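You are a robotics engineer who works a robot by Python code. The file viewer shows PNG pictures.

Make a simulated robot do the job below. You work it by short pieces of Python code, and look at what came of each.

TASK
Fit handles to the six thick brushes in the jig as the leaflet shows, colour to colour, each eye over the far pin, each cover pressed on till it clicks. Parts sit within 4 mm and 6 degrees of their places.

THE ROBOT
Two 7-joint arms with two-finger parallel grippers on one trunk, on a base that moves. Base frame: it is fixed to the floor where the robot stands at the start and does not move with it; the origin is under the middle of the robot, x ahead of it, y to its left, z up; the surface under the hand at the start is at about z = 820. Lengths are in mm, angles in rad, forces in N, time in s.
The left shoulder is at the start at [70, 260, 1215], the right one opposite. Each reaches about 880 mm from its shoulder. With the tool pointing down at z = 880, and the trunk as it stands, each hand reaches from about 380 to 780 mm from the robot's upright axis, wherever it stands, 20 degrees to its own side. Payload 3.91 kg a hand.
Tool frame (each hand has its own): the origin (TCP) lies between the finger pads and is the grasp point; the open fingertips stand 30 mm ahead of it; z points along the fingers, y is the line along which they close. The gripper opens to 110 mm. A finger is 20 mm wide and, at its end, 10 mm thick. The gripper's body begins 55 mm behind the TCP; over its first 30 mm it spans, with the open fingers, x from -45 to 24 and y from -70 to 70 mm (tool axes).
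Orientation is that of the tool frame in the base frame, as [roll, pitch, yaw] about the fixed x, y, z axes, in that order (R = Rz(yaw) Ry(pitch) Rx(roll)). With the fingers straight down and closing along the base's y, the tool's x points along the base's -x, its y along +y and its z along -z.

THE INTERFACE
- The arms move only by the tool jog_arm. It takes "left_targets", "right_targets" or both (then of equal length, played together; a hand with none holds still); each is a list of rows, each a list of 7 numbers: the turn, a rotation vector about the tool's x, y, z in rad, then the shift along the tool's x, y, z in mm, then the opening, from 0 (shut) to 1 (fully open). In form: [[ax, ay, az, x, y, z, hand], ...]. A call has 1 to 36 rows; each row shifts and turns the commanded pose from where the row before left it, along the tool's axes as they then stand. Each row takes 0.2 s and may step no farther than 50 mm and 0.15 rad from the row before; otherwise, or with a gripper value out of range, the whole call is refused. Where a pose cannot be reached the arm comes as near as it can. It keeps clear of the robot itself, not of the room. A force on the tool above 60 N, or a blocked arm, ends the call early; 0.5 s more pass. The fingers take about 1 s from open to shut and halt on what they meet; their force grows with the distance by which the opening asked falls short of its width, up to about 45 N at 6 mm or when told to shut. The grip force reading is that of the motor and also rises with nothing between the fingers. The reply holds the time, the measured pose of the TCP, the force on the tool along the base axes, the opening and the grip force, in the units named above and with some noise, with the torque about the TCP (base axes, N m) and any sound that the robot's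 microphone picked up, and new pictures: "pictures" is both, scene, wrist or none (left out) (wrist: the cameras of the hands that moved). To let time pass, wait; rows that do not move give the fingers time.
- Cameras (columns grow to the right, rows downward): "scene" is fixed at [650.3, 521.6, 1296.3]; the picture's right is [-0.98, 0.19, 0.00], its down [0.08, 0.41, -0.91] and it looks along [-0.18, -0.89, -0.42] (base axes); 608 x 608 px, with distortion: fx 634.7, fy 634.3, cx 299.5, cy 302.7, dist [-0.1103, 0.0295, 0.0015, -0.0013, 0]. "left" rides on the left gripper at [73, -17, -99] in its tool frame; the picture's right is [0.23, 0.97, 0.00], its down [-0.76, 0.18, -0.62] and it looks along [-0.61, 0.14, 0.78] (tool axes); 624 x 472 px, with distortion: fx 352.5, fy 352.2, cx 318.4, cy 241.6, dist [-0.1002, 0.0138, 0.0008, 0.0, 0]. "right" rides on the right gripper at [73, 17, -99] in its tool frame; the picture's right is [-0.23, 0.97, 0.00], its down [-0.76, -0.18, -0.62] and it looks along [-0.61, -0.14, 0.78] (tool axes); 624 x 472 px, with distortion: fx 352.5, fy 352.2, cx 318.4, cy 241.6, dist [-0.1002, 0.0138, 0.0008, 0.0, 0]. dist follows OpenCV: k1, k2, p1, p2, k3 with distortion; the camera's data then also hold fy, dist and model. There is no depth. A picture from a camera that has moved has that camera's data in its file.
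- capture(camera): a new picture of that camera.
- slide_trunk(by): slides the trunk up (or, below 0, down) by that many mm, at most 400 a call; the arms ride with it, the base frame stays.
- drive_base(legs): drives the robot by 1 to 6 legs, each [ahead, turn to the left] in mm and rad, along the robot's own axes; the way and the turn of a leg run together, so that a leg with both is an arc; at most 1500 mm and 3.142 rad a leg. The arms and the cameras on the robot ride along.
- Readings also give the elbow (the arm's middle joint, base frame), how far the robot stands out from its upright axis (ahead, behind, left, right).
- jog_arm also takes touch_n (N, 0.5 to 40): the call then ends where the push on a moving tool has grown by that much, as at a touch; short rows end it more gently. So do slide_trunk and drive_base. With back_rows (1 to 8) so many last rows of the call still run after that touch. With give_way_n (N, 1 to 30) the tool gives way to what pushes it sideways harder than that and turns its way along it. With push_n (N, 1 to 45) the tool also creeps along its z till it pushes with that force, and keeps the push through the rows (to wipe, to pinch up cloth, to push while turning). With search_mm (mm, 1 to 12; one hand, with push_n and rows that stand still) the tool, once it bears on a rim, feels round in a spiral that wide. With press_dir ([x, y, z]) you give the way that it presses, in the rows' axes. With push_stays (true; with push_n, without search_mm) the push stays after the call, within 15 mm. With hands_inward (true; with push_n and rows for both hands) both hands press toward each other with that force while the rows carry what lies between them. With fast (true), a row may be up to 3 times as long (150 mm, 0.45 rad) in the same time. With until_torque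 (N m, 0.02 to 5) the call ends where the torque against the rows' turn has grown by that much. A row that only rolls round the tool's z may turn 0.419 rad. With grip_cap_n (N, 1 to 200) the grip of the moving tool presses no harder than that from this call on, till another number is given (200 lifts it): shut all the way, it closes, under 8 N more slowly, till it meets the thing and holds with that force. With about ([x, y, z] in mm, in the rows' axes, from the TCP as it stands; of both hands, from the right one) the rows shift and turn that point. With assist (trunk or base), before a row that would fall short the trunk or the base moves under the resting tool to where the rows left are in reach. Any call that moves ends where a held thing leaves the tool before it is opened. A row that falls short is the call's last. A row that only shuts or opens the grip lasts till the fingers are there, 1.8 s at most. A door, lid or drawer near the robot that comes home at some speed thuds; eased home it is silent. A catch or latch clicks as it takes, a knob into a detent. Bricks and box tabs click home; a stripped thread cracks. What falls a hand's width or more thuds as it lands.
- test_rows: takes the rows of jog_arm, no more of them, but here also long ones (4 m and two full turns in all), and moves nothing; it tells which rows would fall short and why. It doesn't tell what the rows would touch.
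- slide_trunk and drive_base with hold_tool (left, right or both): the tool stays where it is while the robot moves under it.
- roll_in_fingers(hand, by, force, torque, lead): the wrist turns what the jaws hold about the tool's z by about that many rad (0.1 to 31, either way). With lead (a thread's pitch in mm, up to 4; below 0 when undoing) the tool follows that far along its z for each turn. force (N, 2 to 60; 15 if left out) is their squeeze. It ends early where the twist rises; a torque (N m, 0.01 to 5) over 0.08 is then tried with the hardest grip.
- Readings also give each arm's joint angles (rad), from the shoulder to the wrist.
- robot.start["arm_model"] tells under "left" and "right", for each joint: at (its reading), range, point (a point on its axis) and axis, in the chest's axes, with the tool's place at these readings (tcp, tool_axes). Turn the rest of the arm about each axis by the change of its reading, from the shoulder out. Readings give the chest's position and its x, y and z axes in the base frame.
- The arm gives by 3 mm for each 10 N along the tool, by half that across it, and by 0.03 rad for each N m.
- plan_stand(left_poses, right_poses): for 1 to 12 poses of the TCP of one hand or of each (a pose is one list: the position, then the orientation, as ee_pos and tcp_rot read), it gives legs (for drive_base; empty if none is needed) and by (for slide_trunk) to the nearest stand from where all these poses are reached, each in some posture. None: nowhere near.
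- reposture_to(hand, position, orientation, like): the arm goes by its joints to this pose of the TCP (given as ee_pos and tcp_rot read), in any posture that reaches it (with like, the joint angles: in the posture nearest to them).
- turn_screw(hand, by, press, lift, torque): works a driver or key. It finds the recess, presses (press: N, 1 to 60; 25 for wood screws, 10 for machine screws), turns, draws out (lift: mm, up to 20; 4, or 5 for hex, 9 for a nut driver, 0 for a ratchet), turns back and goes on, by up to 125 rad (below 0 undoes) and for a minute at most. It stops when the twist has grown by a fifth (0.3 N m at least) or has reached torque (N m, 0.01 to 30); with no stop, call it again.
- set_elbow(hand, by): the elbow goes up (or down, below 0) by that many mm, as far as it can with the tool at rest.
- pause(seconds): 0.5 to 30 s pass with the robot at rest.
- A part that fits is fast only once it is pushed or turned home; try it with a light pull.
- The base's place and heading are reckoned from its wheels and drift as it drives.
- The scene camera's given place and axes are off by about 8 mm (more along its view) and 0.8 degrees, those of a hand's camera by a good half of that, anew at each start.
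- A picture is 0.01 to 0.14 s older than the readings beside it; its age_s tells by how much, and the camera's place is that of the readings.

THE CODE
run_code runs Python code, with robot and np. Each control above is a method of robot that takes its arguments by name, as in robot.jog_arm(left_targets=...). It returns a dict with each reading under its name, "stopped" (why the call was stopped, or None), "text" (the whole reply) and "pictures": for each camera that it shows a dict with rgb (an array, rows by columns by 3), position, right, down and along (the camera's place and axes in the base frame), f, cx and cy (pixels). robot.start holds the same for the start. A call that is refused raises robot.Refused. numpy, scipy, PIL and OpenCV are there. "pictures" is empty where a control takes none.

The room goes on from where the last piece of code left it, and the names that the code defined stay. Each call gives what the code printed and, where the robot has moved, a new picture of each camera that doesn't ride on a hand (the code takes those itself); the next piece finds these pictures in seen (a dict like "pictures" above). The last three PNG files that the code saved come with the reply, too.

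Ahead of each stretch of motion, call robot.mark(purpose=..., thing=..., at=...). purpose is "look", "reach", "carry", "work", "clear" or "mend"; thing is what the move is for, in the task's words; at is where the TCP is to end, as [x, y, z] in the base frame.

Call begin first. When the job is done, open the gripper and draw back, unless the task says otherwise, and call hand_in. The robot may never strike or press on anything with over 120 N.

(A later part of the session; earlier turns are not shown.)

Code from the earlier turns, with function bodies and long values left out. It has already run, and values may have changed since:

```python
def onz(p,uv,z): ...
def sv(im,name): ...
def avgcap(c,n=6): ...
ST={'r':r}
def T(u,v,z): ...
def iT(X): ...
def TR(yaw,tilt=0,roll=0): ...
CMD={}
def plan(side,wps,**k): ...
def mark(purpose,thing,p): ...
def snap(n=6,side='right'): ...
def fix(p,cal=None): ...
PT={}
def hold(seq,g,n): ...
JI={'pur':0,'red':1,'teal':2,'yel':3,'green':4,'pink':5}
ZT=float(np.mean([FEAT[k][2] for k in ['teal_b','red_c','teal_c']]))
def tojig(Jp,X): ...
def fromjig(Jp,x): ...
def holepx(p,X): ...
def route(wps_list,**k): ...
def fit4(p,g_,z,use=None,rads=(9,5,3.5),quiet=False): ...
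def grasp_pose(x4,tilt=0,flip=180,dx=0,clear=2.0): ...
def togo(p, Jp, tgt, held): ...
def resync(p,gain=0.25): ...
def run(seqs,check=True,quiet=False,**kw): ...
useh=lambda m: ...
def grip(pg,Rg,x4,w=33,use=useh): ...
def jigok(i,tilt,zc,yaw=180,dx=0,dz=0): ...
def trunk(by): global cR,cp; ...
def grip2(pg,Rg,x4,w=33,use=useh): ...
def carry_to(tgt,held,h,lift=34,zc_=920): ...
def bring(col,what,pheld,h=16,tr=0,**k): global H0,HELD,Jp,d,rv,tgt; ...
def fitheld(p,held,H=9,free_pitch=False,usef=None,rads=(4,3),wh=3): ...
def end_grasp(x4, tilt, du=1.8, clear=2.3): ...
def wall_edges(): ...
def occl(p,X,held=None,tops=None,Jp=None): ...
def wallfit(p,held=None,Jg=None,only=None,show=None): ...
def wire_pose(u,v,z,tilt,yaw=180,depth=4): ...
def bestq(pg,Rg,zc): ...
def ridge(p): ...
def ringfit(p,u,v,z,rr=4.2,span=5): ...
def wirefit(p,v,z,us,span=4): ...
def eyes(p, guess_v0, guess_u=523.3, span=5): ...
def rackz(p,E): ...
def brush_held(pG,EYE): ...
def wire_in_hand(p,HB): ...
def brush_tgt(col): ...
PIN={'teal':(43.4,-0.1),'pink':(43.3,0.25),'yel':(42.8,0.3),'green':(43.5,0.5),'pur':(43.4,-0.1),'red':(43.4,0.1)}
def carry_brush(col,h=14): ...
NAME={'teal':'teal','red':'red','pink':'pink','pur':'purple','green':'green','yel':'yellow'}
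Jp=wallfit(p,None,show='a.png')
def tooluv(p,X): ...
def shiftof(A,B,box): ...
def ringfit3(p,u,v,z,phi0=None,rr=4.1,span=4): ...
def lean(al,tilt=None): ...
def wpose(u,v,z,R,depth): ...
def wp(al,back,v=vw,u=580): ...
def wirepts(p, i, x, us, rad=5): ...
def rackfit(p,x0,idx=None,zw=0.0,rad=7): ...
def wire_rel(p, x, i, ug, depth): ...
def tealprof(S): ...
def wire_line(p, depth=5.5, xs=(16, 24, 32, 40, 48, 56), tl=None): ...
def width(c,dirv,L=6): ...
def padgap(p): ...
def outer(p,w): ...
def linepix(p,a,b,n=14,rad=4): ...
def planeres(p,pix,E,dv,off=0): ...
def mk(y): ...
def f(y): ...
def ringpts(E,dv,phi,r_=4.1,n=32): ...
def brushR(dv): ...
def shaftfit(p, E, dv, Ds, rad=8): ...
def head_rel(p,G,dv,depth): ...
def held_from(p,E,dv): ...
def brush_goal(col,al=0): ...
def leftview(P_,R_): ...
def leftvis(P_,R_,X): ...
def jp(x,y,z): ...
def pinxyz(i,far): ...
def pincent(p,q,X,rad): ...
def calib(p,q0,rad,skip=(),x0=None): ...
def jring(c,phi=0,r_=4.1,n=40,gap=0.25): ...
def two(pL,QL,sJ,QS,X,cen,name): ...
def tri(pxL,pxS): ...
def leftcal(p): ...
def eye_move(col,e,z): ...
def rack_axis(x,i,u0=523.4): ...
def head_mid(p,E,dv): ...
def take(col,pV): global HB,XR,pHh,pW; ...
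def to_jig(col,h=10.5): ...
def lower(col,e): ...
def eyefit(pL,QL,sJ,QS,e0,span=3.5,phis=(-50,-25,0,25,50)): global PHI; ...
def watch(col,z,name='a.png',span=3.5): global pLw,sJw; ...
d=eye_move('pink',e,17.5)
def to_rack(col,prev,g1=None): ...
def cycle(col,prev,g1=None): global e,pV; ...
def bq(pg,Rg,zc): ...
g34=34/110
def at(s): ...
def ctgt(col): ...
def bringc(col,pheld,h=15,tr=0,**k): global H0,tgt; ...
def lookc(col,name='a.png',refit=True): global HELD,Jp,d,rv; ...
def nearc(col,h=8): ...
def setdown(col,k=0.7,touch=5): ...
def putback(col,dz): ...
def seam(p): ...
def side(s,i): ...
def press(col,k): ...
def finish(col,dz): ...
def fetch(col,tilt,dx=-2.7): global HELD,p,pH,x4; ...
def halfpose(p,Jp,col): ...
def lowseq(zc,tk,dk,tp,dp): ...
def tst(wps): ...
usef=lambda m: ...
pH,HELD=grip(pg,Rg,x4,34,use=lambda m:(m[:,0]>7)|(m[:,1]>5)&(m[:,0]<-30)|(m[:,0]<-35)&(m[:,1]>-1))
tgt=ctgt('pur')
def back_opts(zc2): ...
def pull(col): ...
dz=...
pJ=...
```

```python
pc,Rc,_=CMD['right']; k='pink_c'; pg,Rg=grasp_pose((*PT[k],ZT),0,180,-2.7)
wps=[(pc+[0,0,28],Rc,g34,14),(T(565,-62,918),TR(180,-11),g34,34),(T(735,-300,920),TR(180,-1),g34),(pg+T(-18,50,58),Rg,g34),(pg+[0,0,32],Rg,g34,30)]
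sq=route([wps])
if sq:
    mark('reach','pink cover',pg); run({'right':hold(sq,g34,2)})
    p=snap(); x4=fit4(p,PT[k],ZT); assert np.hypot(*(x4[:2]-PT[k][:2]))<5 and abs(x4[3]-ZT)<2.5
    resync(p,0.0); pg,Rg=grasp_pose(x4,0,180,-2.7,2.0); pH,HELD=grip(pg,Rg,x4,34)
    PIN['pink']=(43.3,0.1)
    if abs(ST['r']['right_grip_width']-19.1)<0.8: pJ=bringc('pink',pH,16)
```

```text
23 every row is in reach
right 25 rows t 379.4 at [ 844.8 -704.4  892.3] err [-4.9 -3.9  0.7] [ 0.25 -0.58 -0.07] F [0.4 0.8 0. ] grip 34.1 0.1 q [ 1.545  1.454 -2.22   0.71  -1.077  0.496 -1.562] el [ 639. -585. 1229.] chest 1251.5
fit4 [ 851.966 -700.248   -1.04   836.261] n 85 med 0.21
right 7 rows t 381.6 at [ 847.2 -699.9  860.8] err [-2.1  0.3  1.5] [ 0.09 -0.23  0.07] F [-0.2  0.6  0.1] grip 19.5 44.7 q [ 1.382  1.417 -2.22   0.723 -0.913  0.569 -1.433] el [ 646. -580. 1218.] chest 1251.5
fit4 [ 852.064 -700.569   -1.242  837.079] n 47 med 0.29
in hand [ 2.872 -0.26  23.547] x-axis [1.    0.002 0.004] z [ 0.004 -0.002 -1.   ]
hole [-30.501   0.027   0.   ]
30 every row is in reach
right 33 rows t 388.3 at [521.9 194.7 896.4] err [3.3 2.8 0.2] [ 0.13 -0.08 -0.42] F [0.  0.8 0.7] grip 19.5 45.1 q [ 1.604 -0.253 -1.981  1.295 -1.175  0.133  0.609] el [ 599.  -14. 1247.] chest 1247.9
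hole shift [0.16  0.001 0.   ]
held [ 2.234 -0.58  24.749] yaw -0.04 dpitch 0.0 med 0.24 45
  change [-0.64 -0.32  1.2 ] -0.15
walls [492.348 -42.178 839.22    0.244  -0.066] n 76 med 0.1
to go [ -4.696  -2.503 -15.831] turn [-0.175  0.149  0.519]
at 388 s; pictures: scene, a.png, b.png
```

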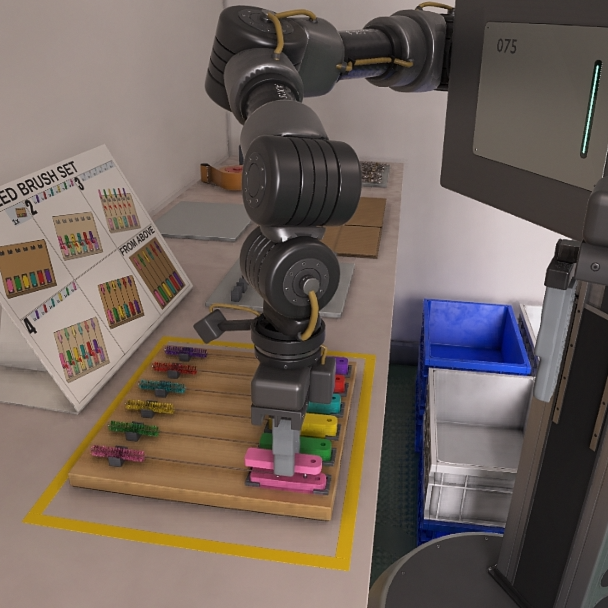

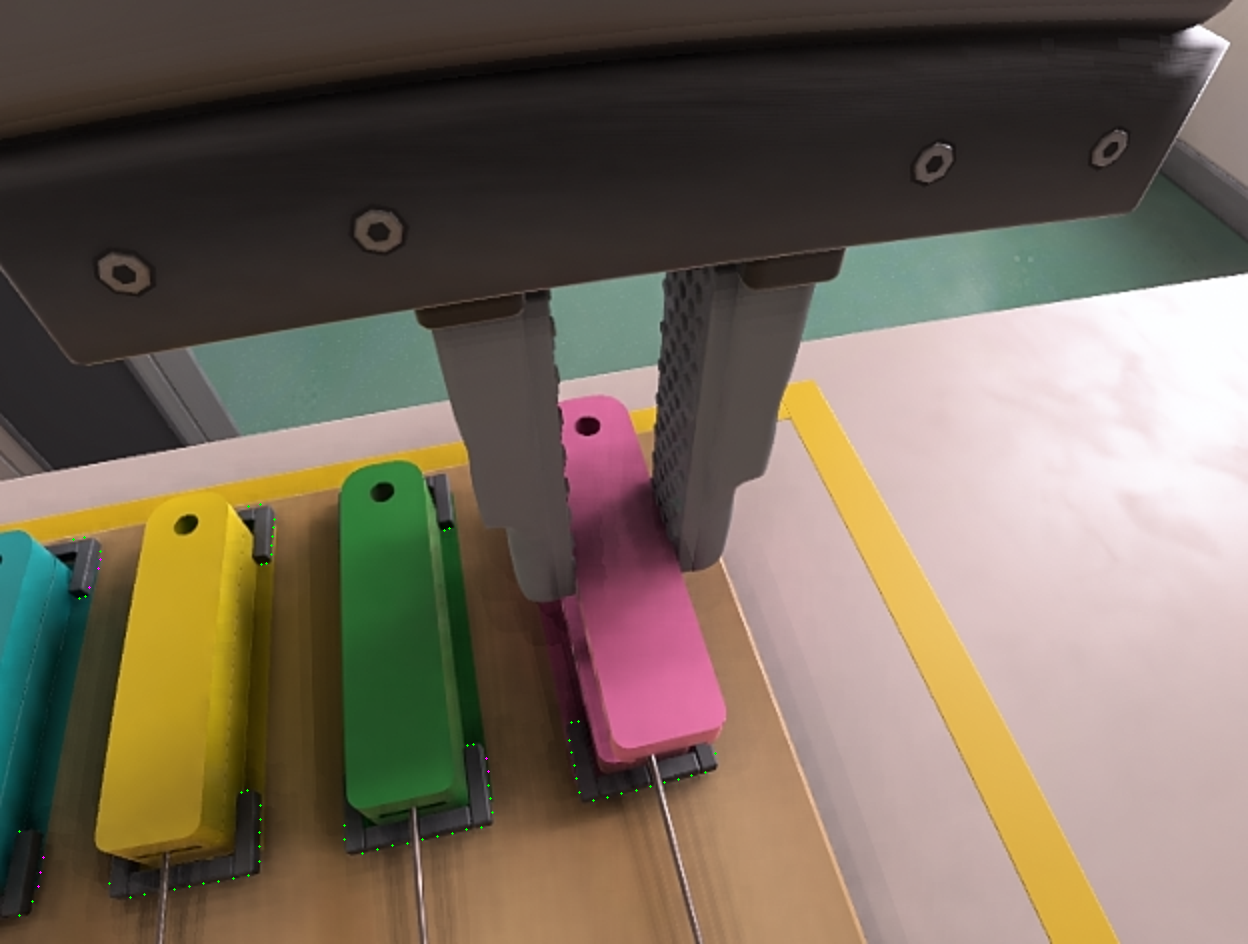

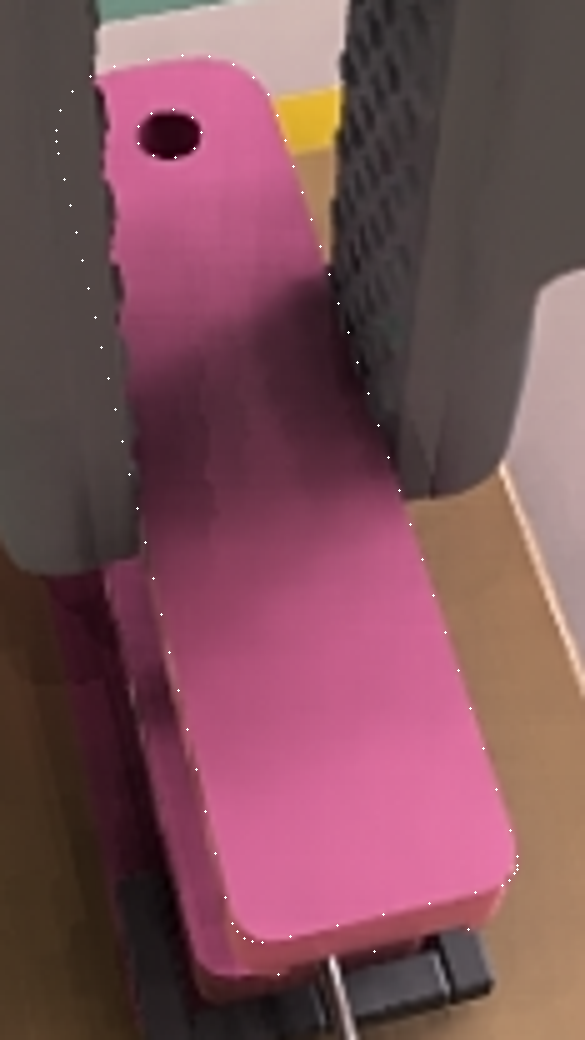

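```python
pJ=nearc('pink',8.5)
off=np.hypot(*iT(d)[:2])
if off<1.1:
    if press('pink',0.7 if off>0.35 else 0): dz=pull('pink')
    else: pJ=lookc('pink',refit=False); sv(side(avgcap('scene',12),5),'c.png')
else: sv(side(avgcap('scene',12),5),'c.png')
```

```text
right 6 rows t 389.6 at [517.1 192.8 889.8] err [3.3 3.4 0.9] [ 0.07 -0.14 -0.36] F [-0.3  0.6  0.1] grip 19.5 45.1 q [ 1.59  -0.255 -1.986  1.306 -1.169  0.117  0.611] el [ 597.  -12. 1242.] chest 1247.9
hole shift [ 0.154  0.001 -0.   ]
walls [489.565 -41.675 839.109   0.104  -0.047] n 74 med 0.11
to go [-0.213  0.062 -8.252] turn [-0.212  0.068 -0.014]
right 8 rows t 391.9 at [516.5 193.  880.8] err [2.7 3.5 2.1] [ 0.07 -0.08 -0.36] F [ 0.1 -0.5  1. ] grip 19.5 45.3 q [ 1.574 -0.258 -1.995  1.295 -1.162  0.108  0.606] el [ 597.  -12. 1236.] chest 1247.8
  | heard: snap | stopped in row 8 (right hand): the force on the tool changed by as much as was asked; the commanded pose now lies on the row's line, as far along as the tool got
walls [490.566 -42.345 839.22    0.099  -0.089] n 73 med 0.1
to go [ 0.662  0.712 -0.052] turn [-0.064  0.021 -0.047]
right 4 rows t 393.1 at [516.1 190.1 881.6] err [-0.4 -2.8 -1.8] [ 0.18 -0.08 -0.36] F [-1.   2.1 -0.1] grip 19.5 44.6 q [ 1.578 -0.253 -1.99   1.304 -1.164  0.105  0.609] el [ 597.  -10. 1236.] chest 1247.9
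walls [491.052 -41.654 837.971   0.085  -0.07 ] n 70 med 0.08
to go [ 0.682  0.881 -2.076] turn [-0.246  0.171 -0.015]
at 393 s; pictures: scene, b.png, a.png
```

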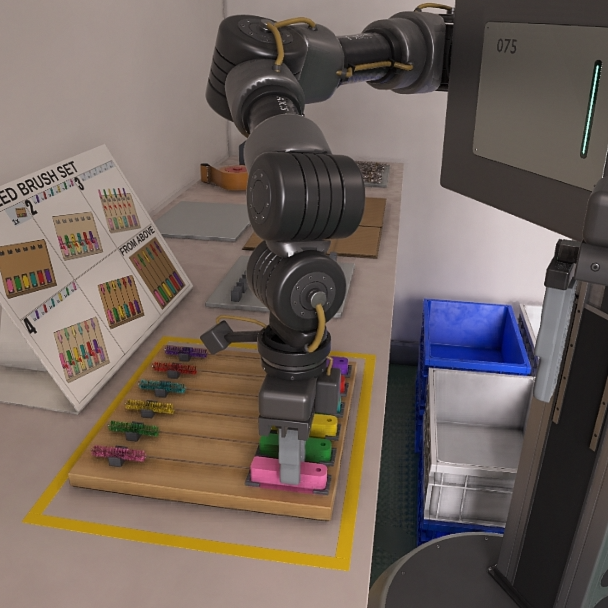

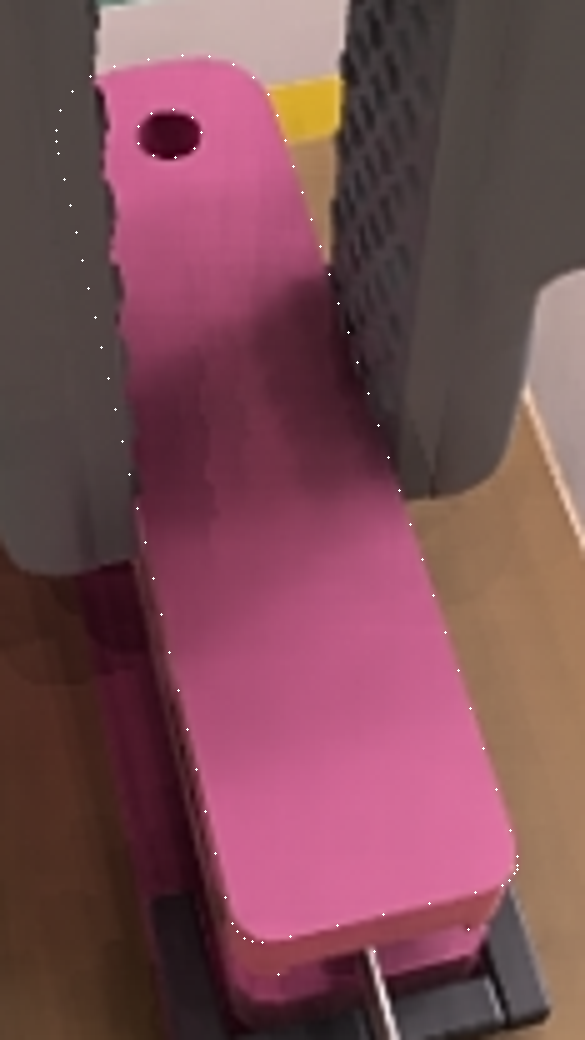

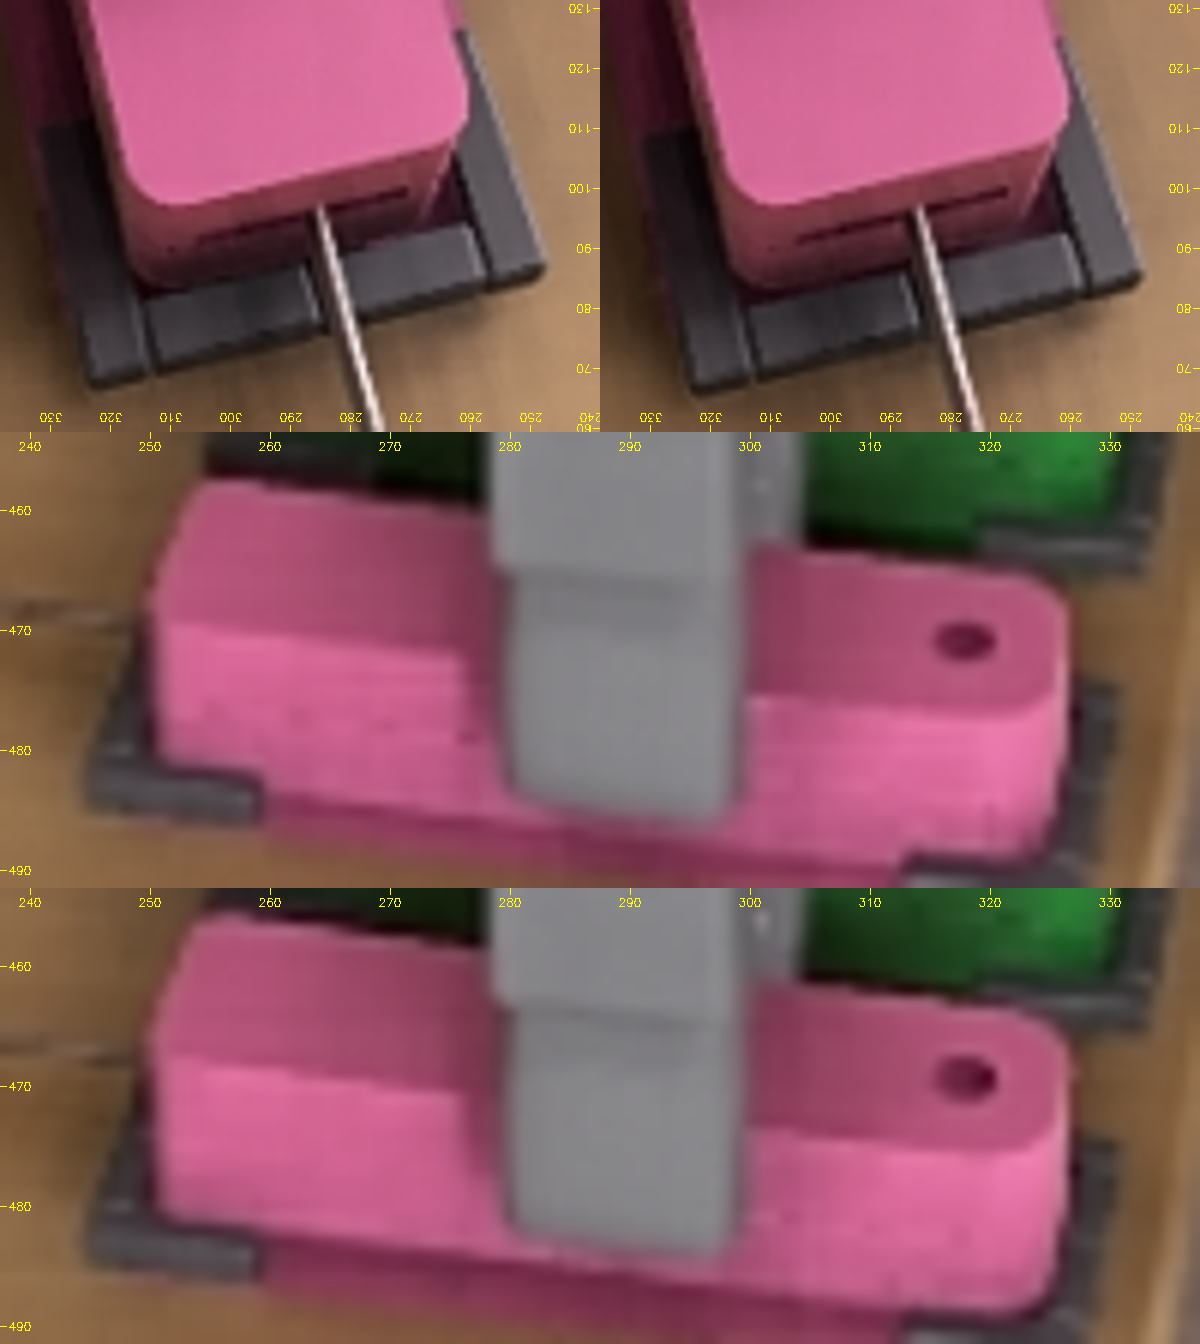

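```python
print(dz, CMD['right'][0], iT(CMD['right'][0]), CMD['right'][2], g34)
```

```text
2.075801779063113 [551.4   0.8 883.4] [516.538 192.952 883.4  ] 0 0.3090909090909091
at 393 s; pictures: none, as the robot has not moved
```

```python
finish('pink',dz)
p=snap()
print(iT(CMD['right'][0]),CMD['right'][2])
try:
    print(togo(p,wallfit(p,HELD),tgt,HELD))
except Exception as e:
    print('err',e)
from PIL import Image
Image.fromarray(p['rgb']).save('r0.png')
```

```text
right 3 rows t 394.3 at [516.6 192.2 881.6] err [ 0.1 -0.7  1.1] [ 0.07 -0.08 -0.36] F [-0.4  0.6  0.1] grip 19.5 45.3 q [ 1.574 -0.257 -1.993  1.295 -1.162  0.106  0.604] el [ 596.  -15. 1235.] chest 1247.9
  | stopped in row 3 (right hand): the force on the tool changed by as much as was asked; the commanded pose now lies on the row's line, as far along as the tool got
[516.595 192.227 881.6  ] 0.3090909090909091
walls [491.175 -41.318 838.857   0.228  -0.009] n 72 med 0.08
to go [-0.046  1.729  0.05 ] turn [-0.185  0.023  0.04 ]
(array([0.56 , 1.637, 0.05 ]), array([-0.003,  0.001,  0.001]))
at 395 s; pictures: scene, r0.png
```

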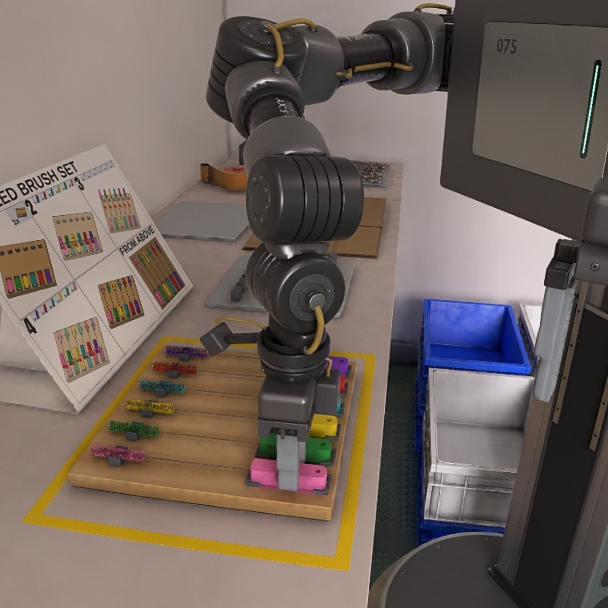

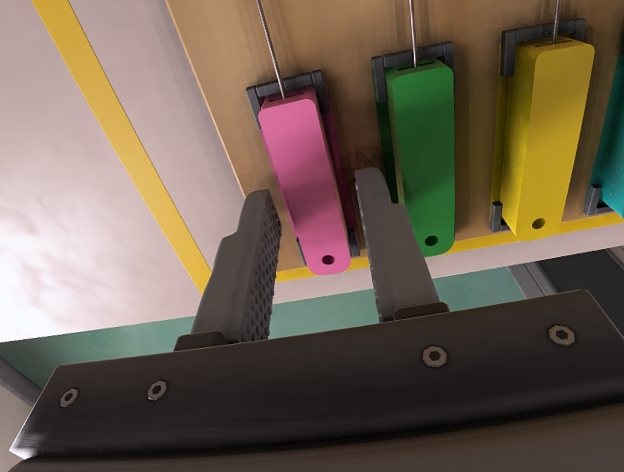

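```python
pc,Rc,g=CMD['right']
cands=[]
for e in [(600,75,1040),(600,100,1030),(620,60,1010),(560,150,1020)]:
    cands.append([(pc+[0,0,40],Rc,g),(T(*e),Rc,1.0)])
sq=route(cands)
print(iT(sq[-1][0]))
mark('clear','pink handle',sq[-1][0])
r=run({'right':sq})
p=robot.capture(camera='right')
pp=p['pictures']['right'] if 'pictures' in p else p
Image.fromarray(pp['rgb']).resize((1248,944),Image.LANCZOS).save('r1.png')
```

```text
7 every row is in reach
[ 600.   75. 1040.]
right 7 rows t 397.0 at [ 598.8   73.1 1038.9] err [-1.2 -1.9 -1.1] [ 0.18 -0.08 -0.25] F [-0.3  0.2 -0.2] grip 109.9 0.1 q [ 1.958  0.155 -1.927  1.848 -1.187  0.281  0.707] el [ 679. -141. 1378.] chest 1246.5
at 397 s; pictures: scene, r1.png
```

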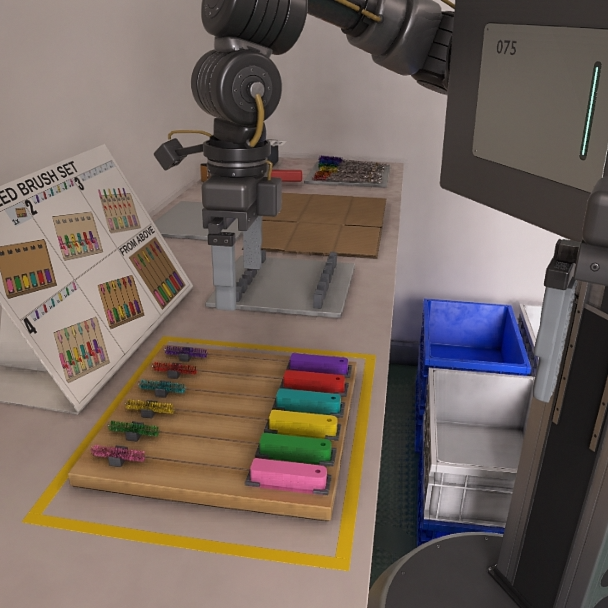

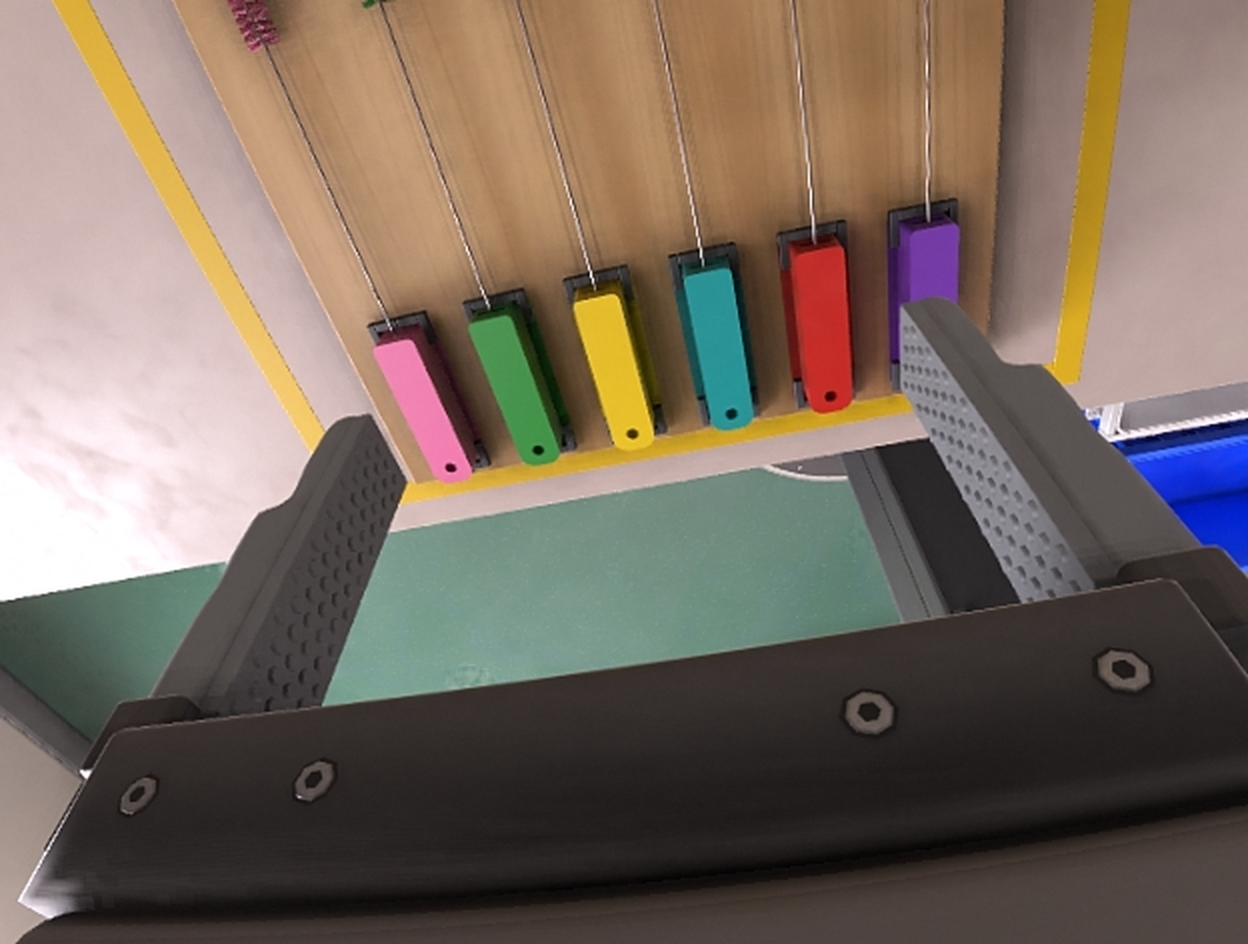

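```python
import cv2
ims=[]
for k in range(8):
    c=robot.capture(camera='scene'); c=c['pictures']['scene'] if 'pictures' in c else c
    ims.append(c['rgb'].astype(np.float32))
m=np.mean(ims,0)
def up(a,x0,y0,x1,y1,s):
    return Image.fromarray(np.clip(a[y0:y1,x0:x1],0,255).astype(np.uint8)).resize(((x1-x0)*s,(y1-y0)*s),Image.LANCZOS)
up(m,60,330,380,530,4).save('f1.png')
up(m,0,140,200,420,4).save('f2.png')
up(m,235,345,365,505,7).save('f3.png')
```

```text
at 397 s; pictures: f1.png, f2.png, f3.png
```

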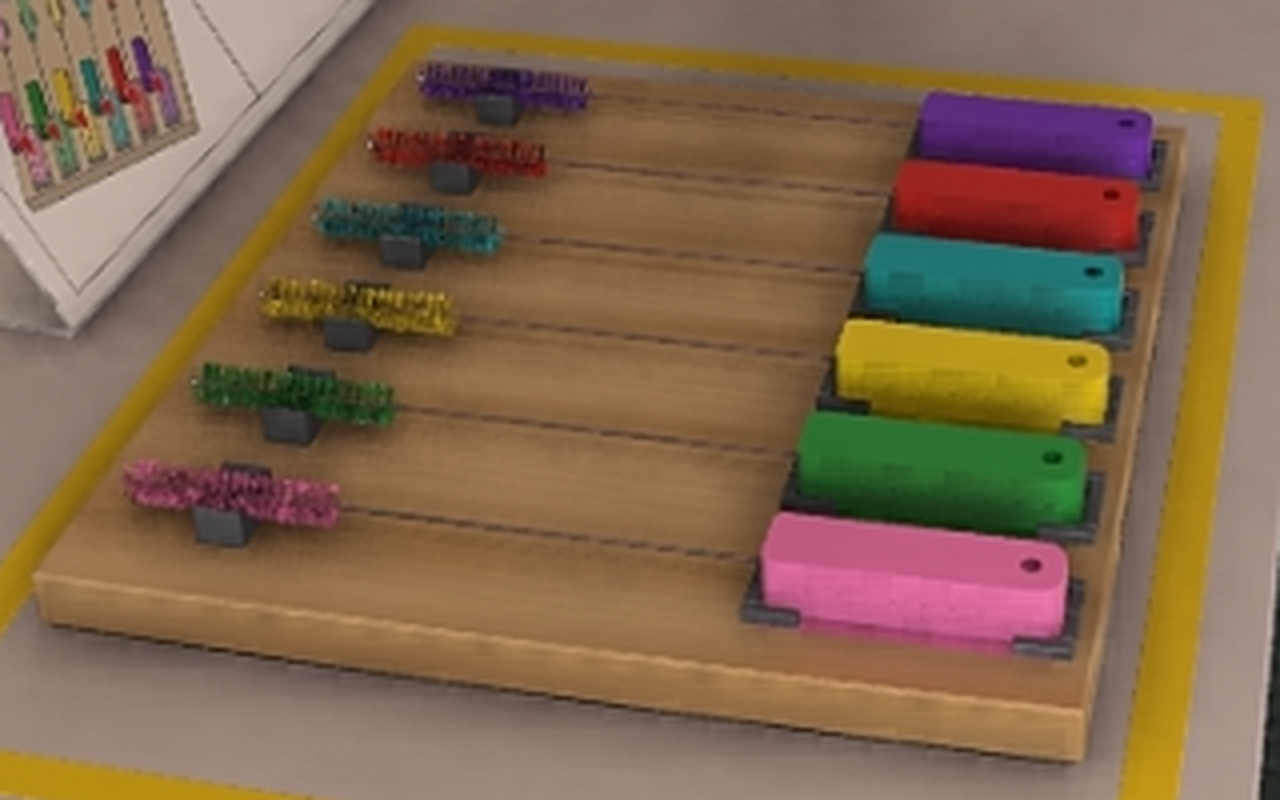

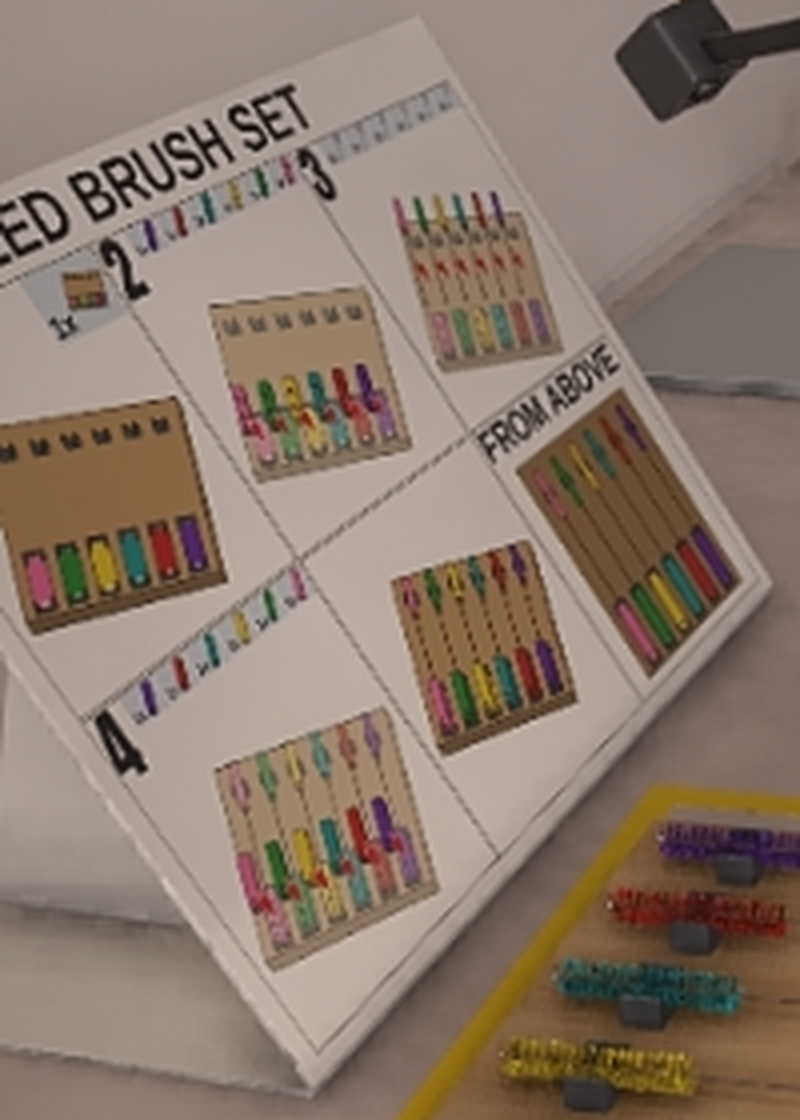

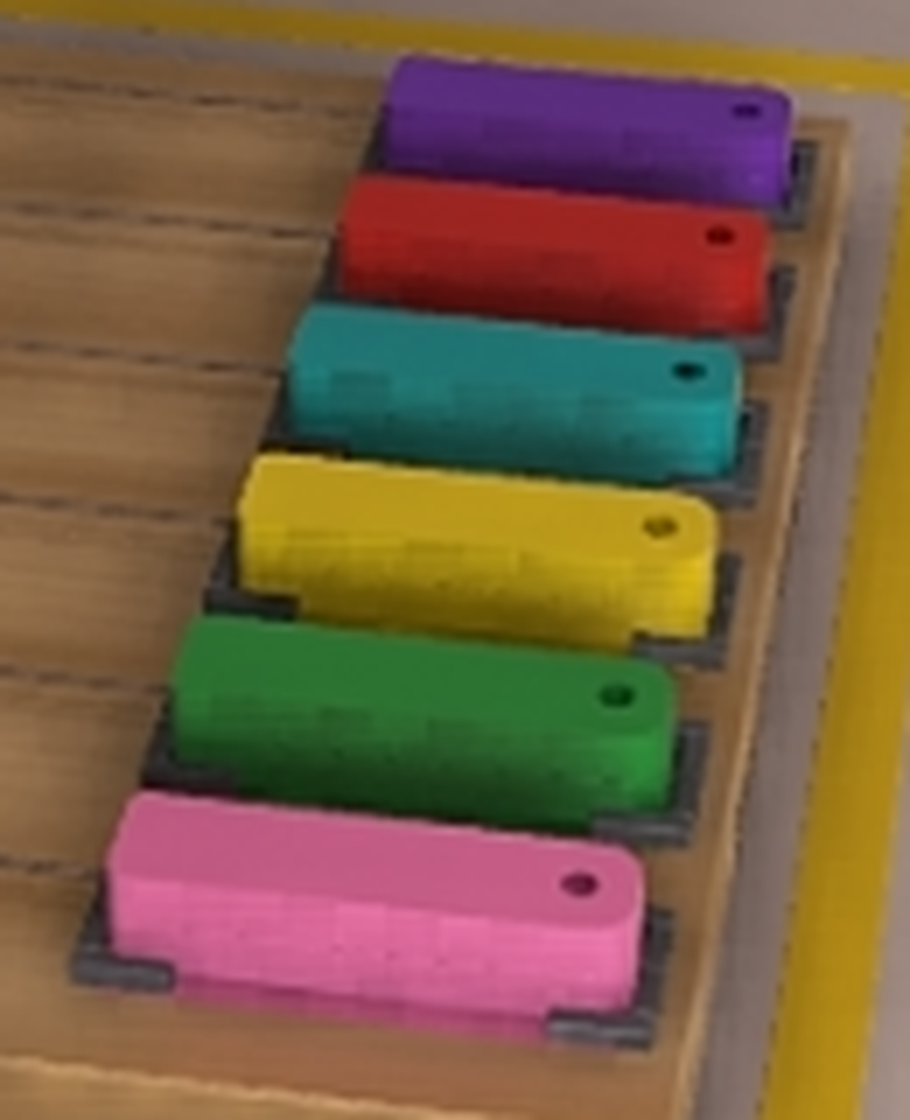

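Request:
hand_in()

```text
Handed in.
```

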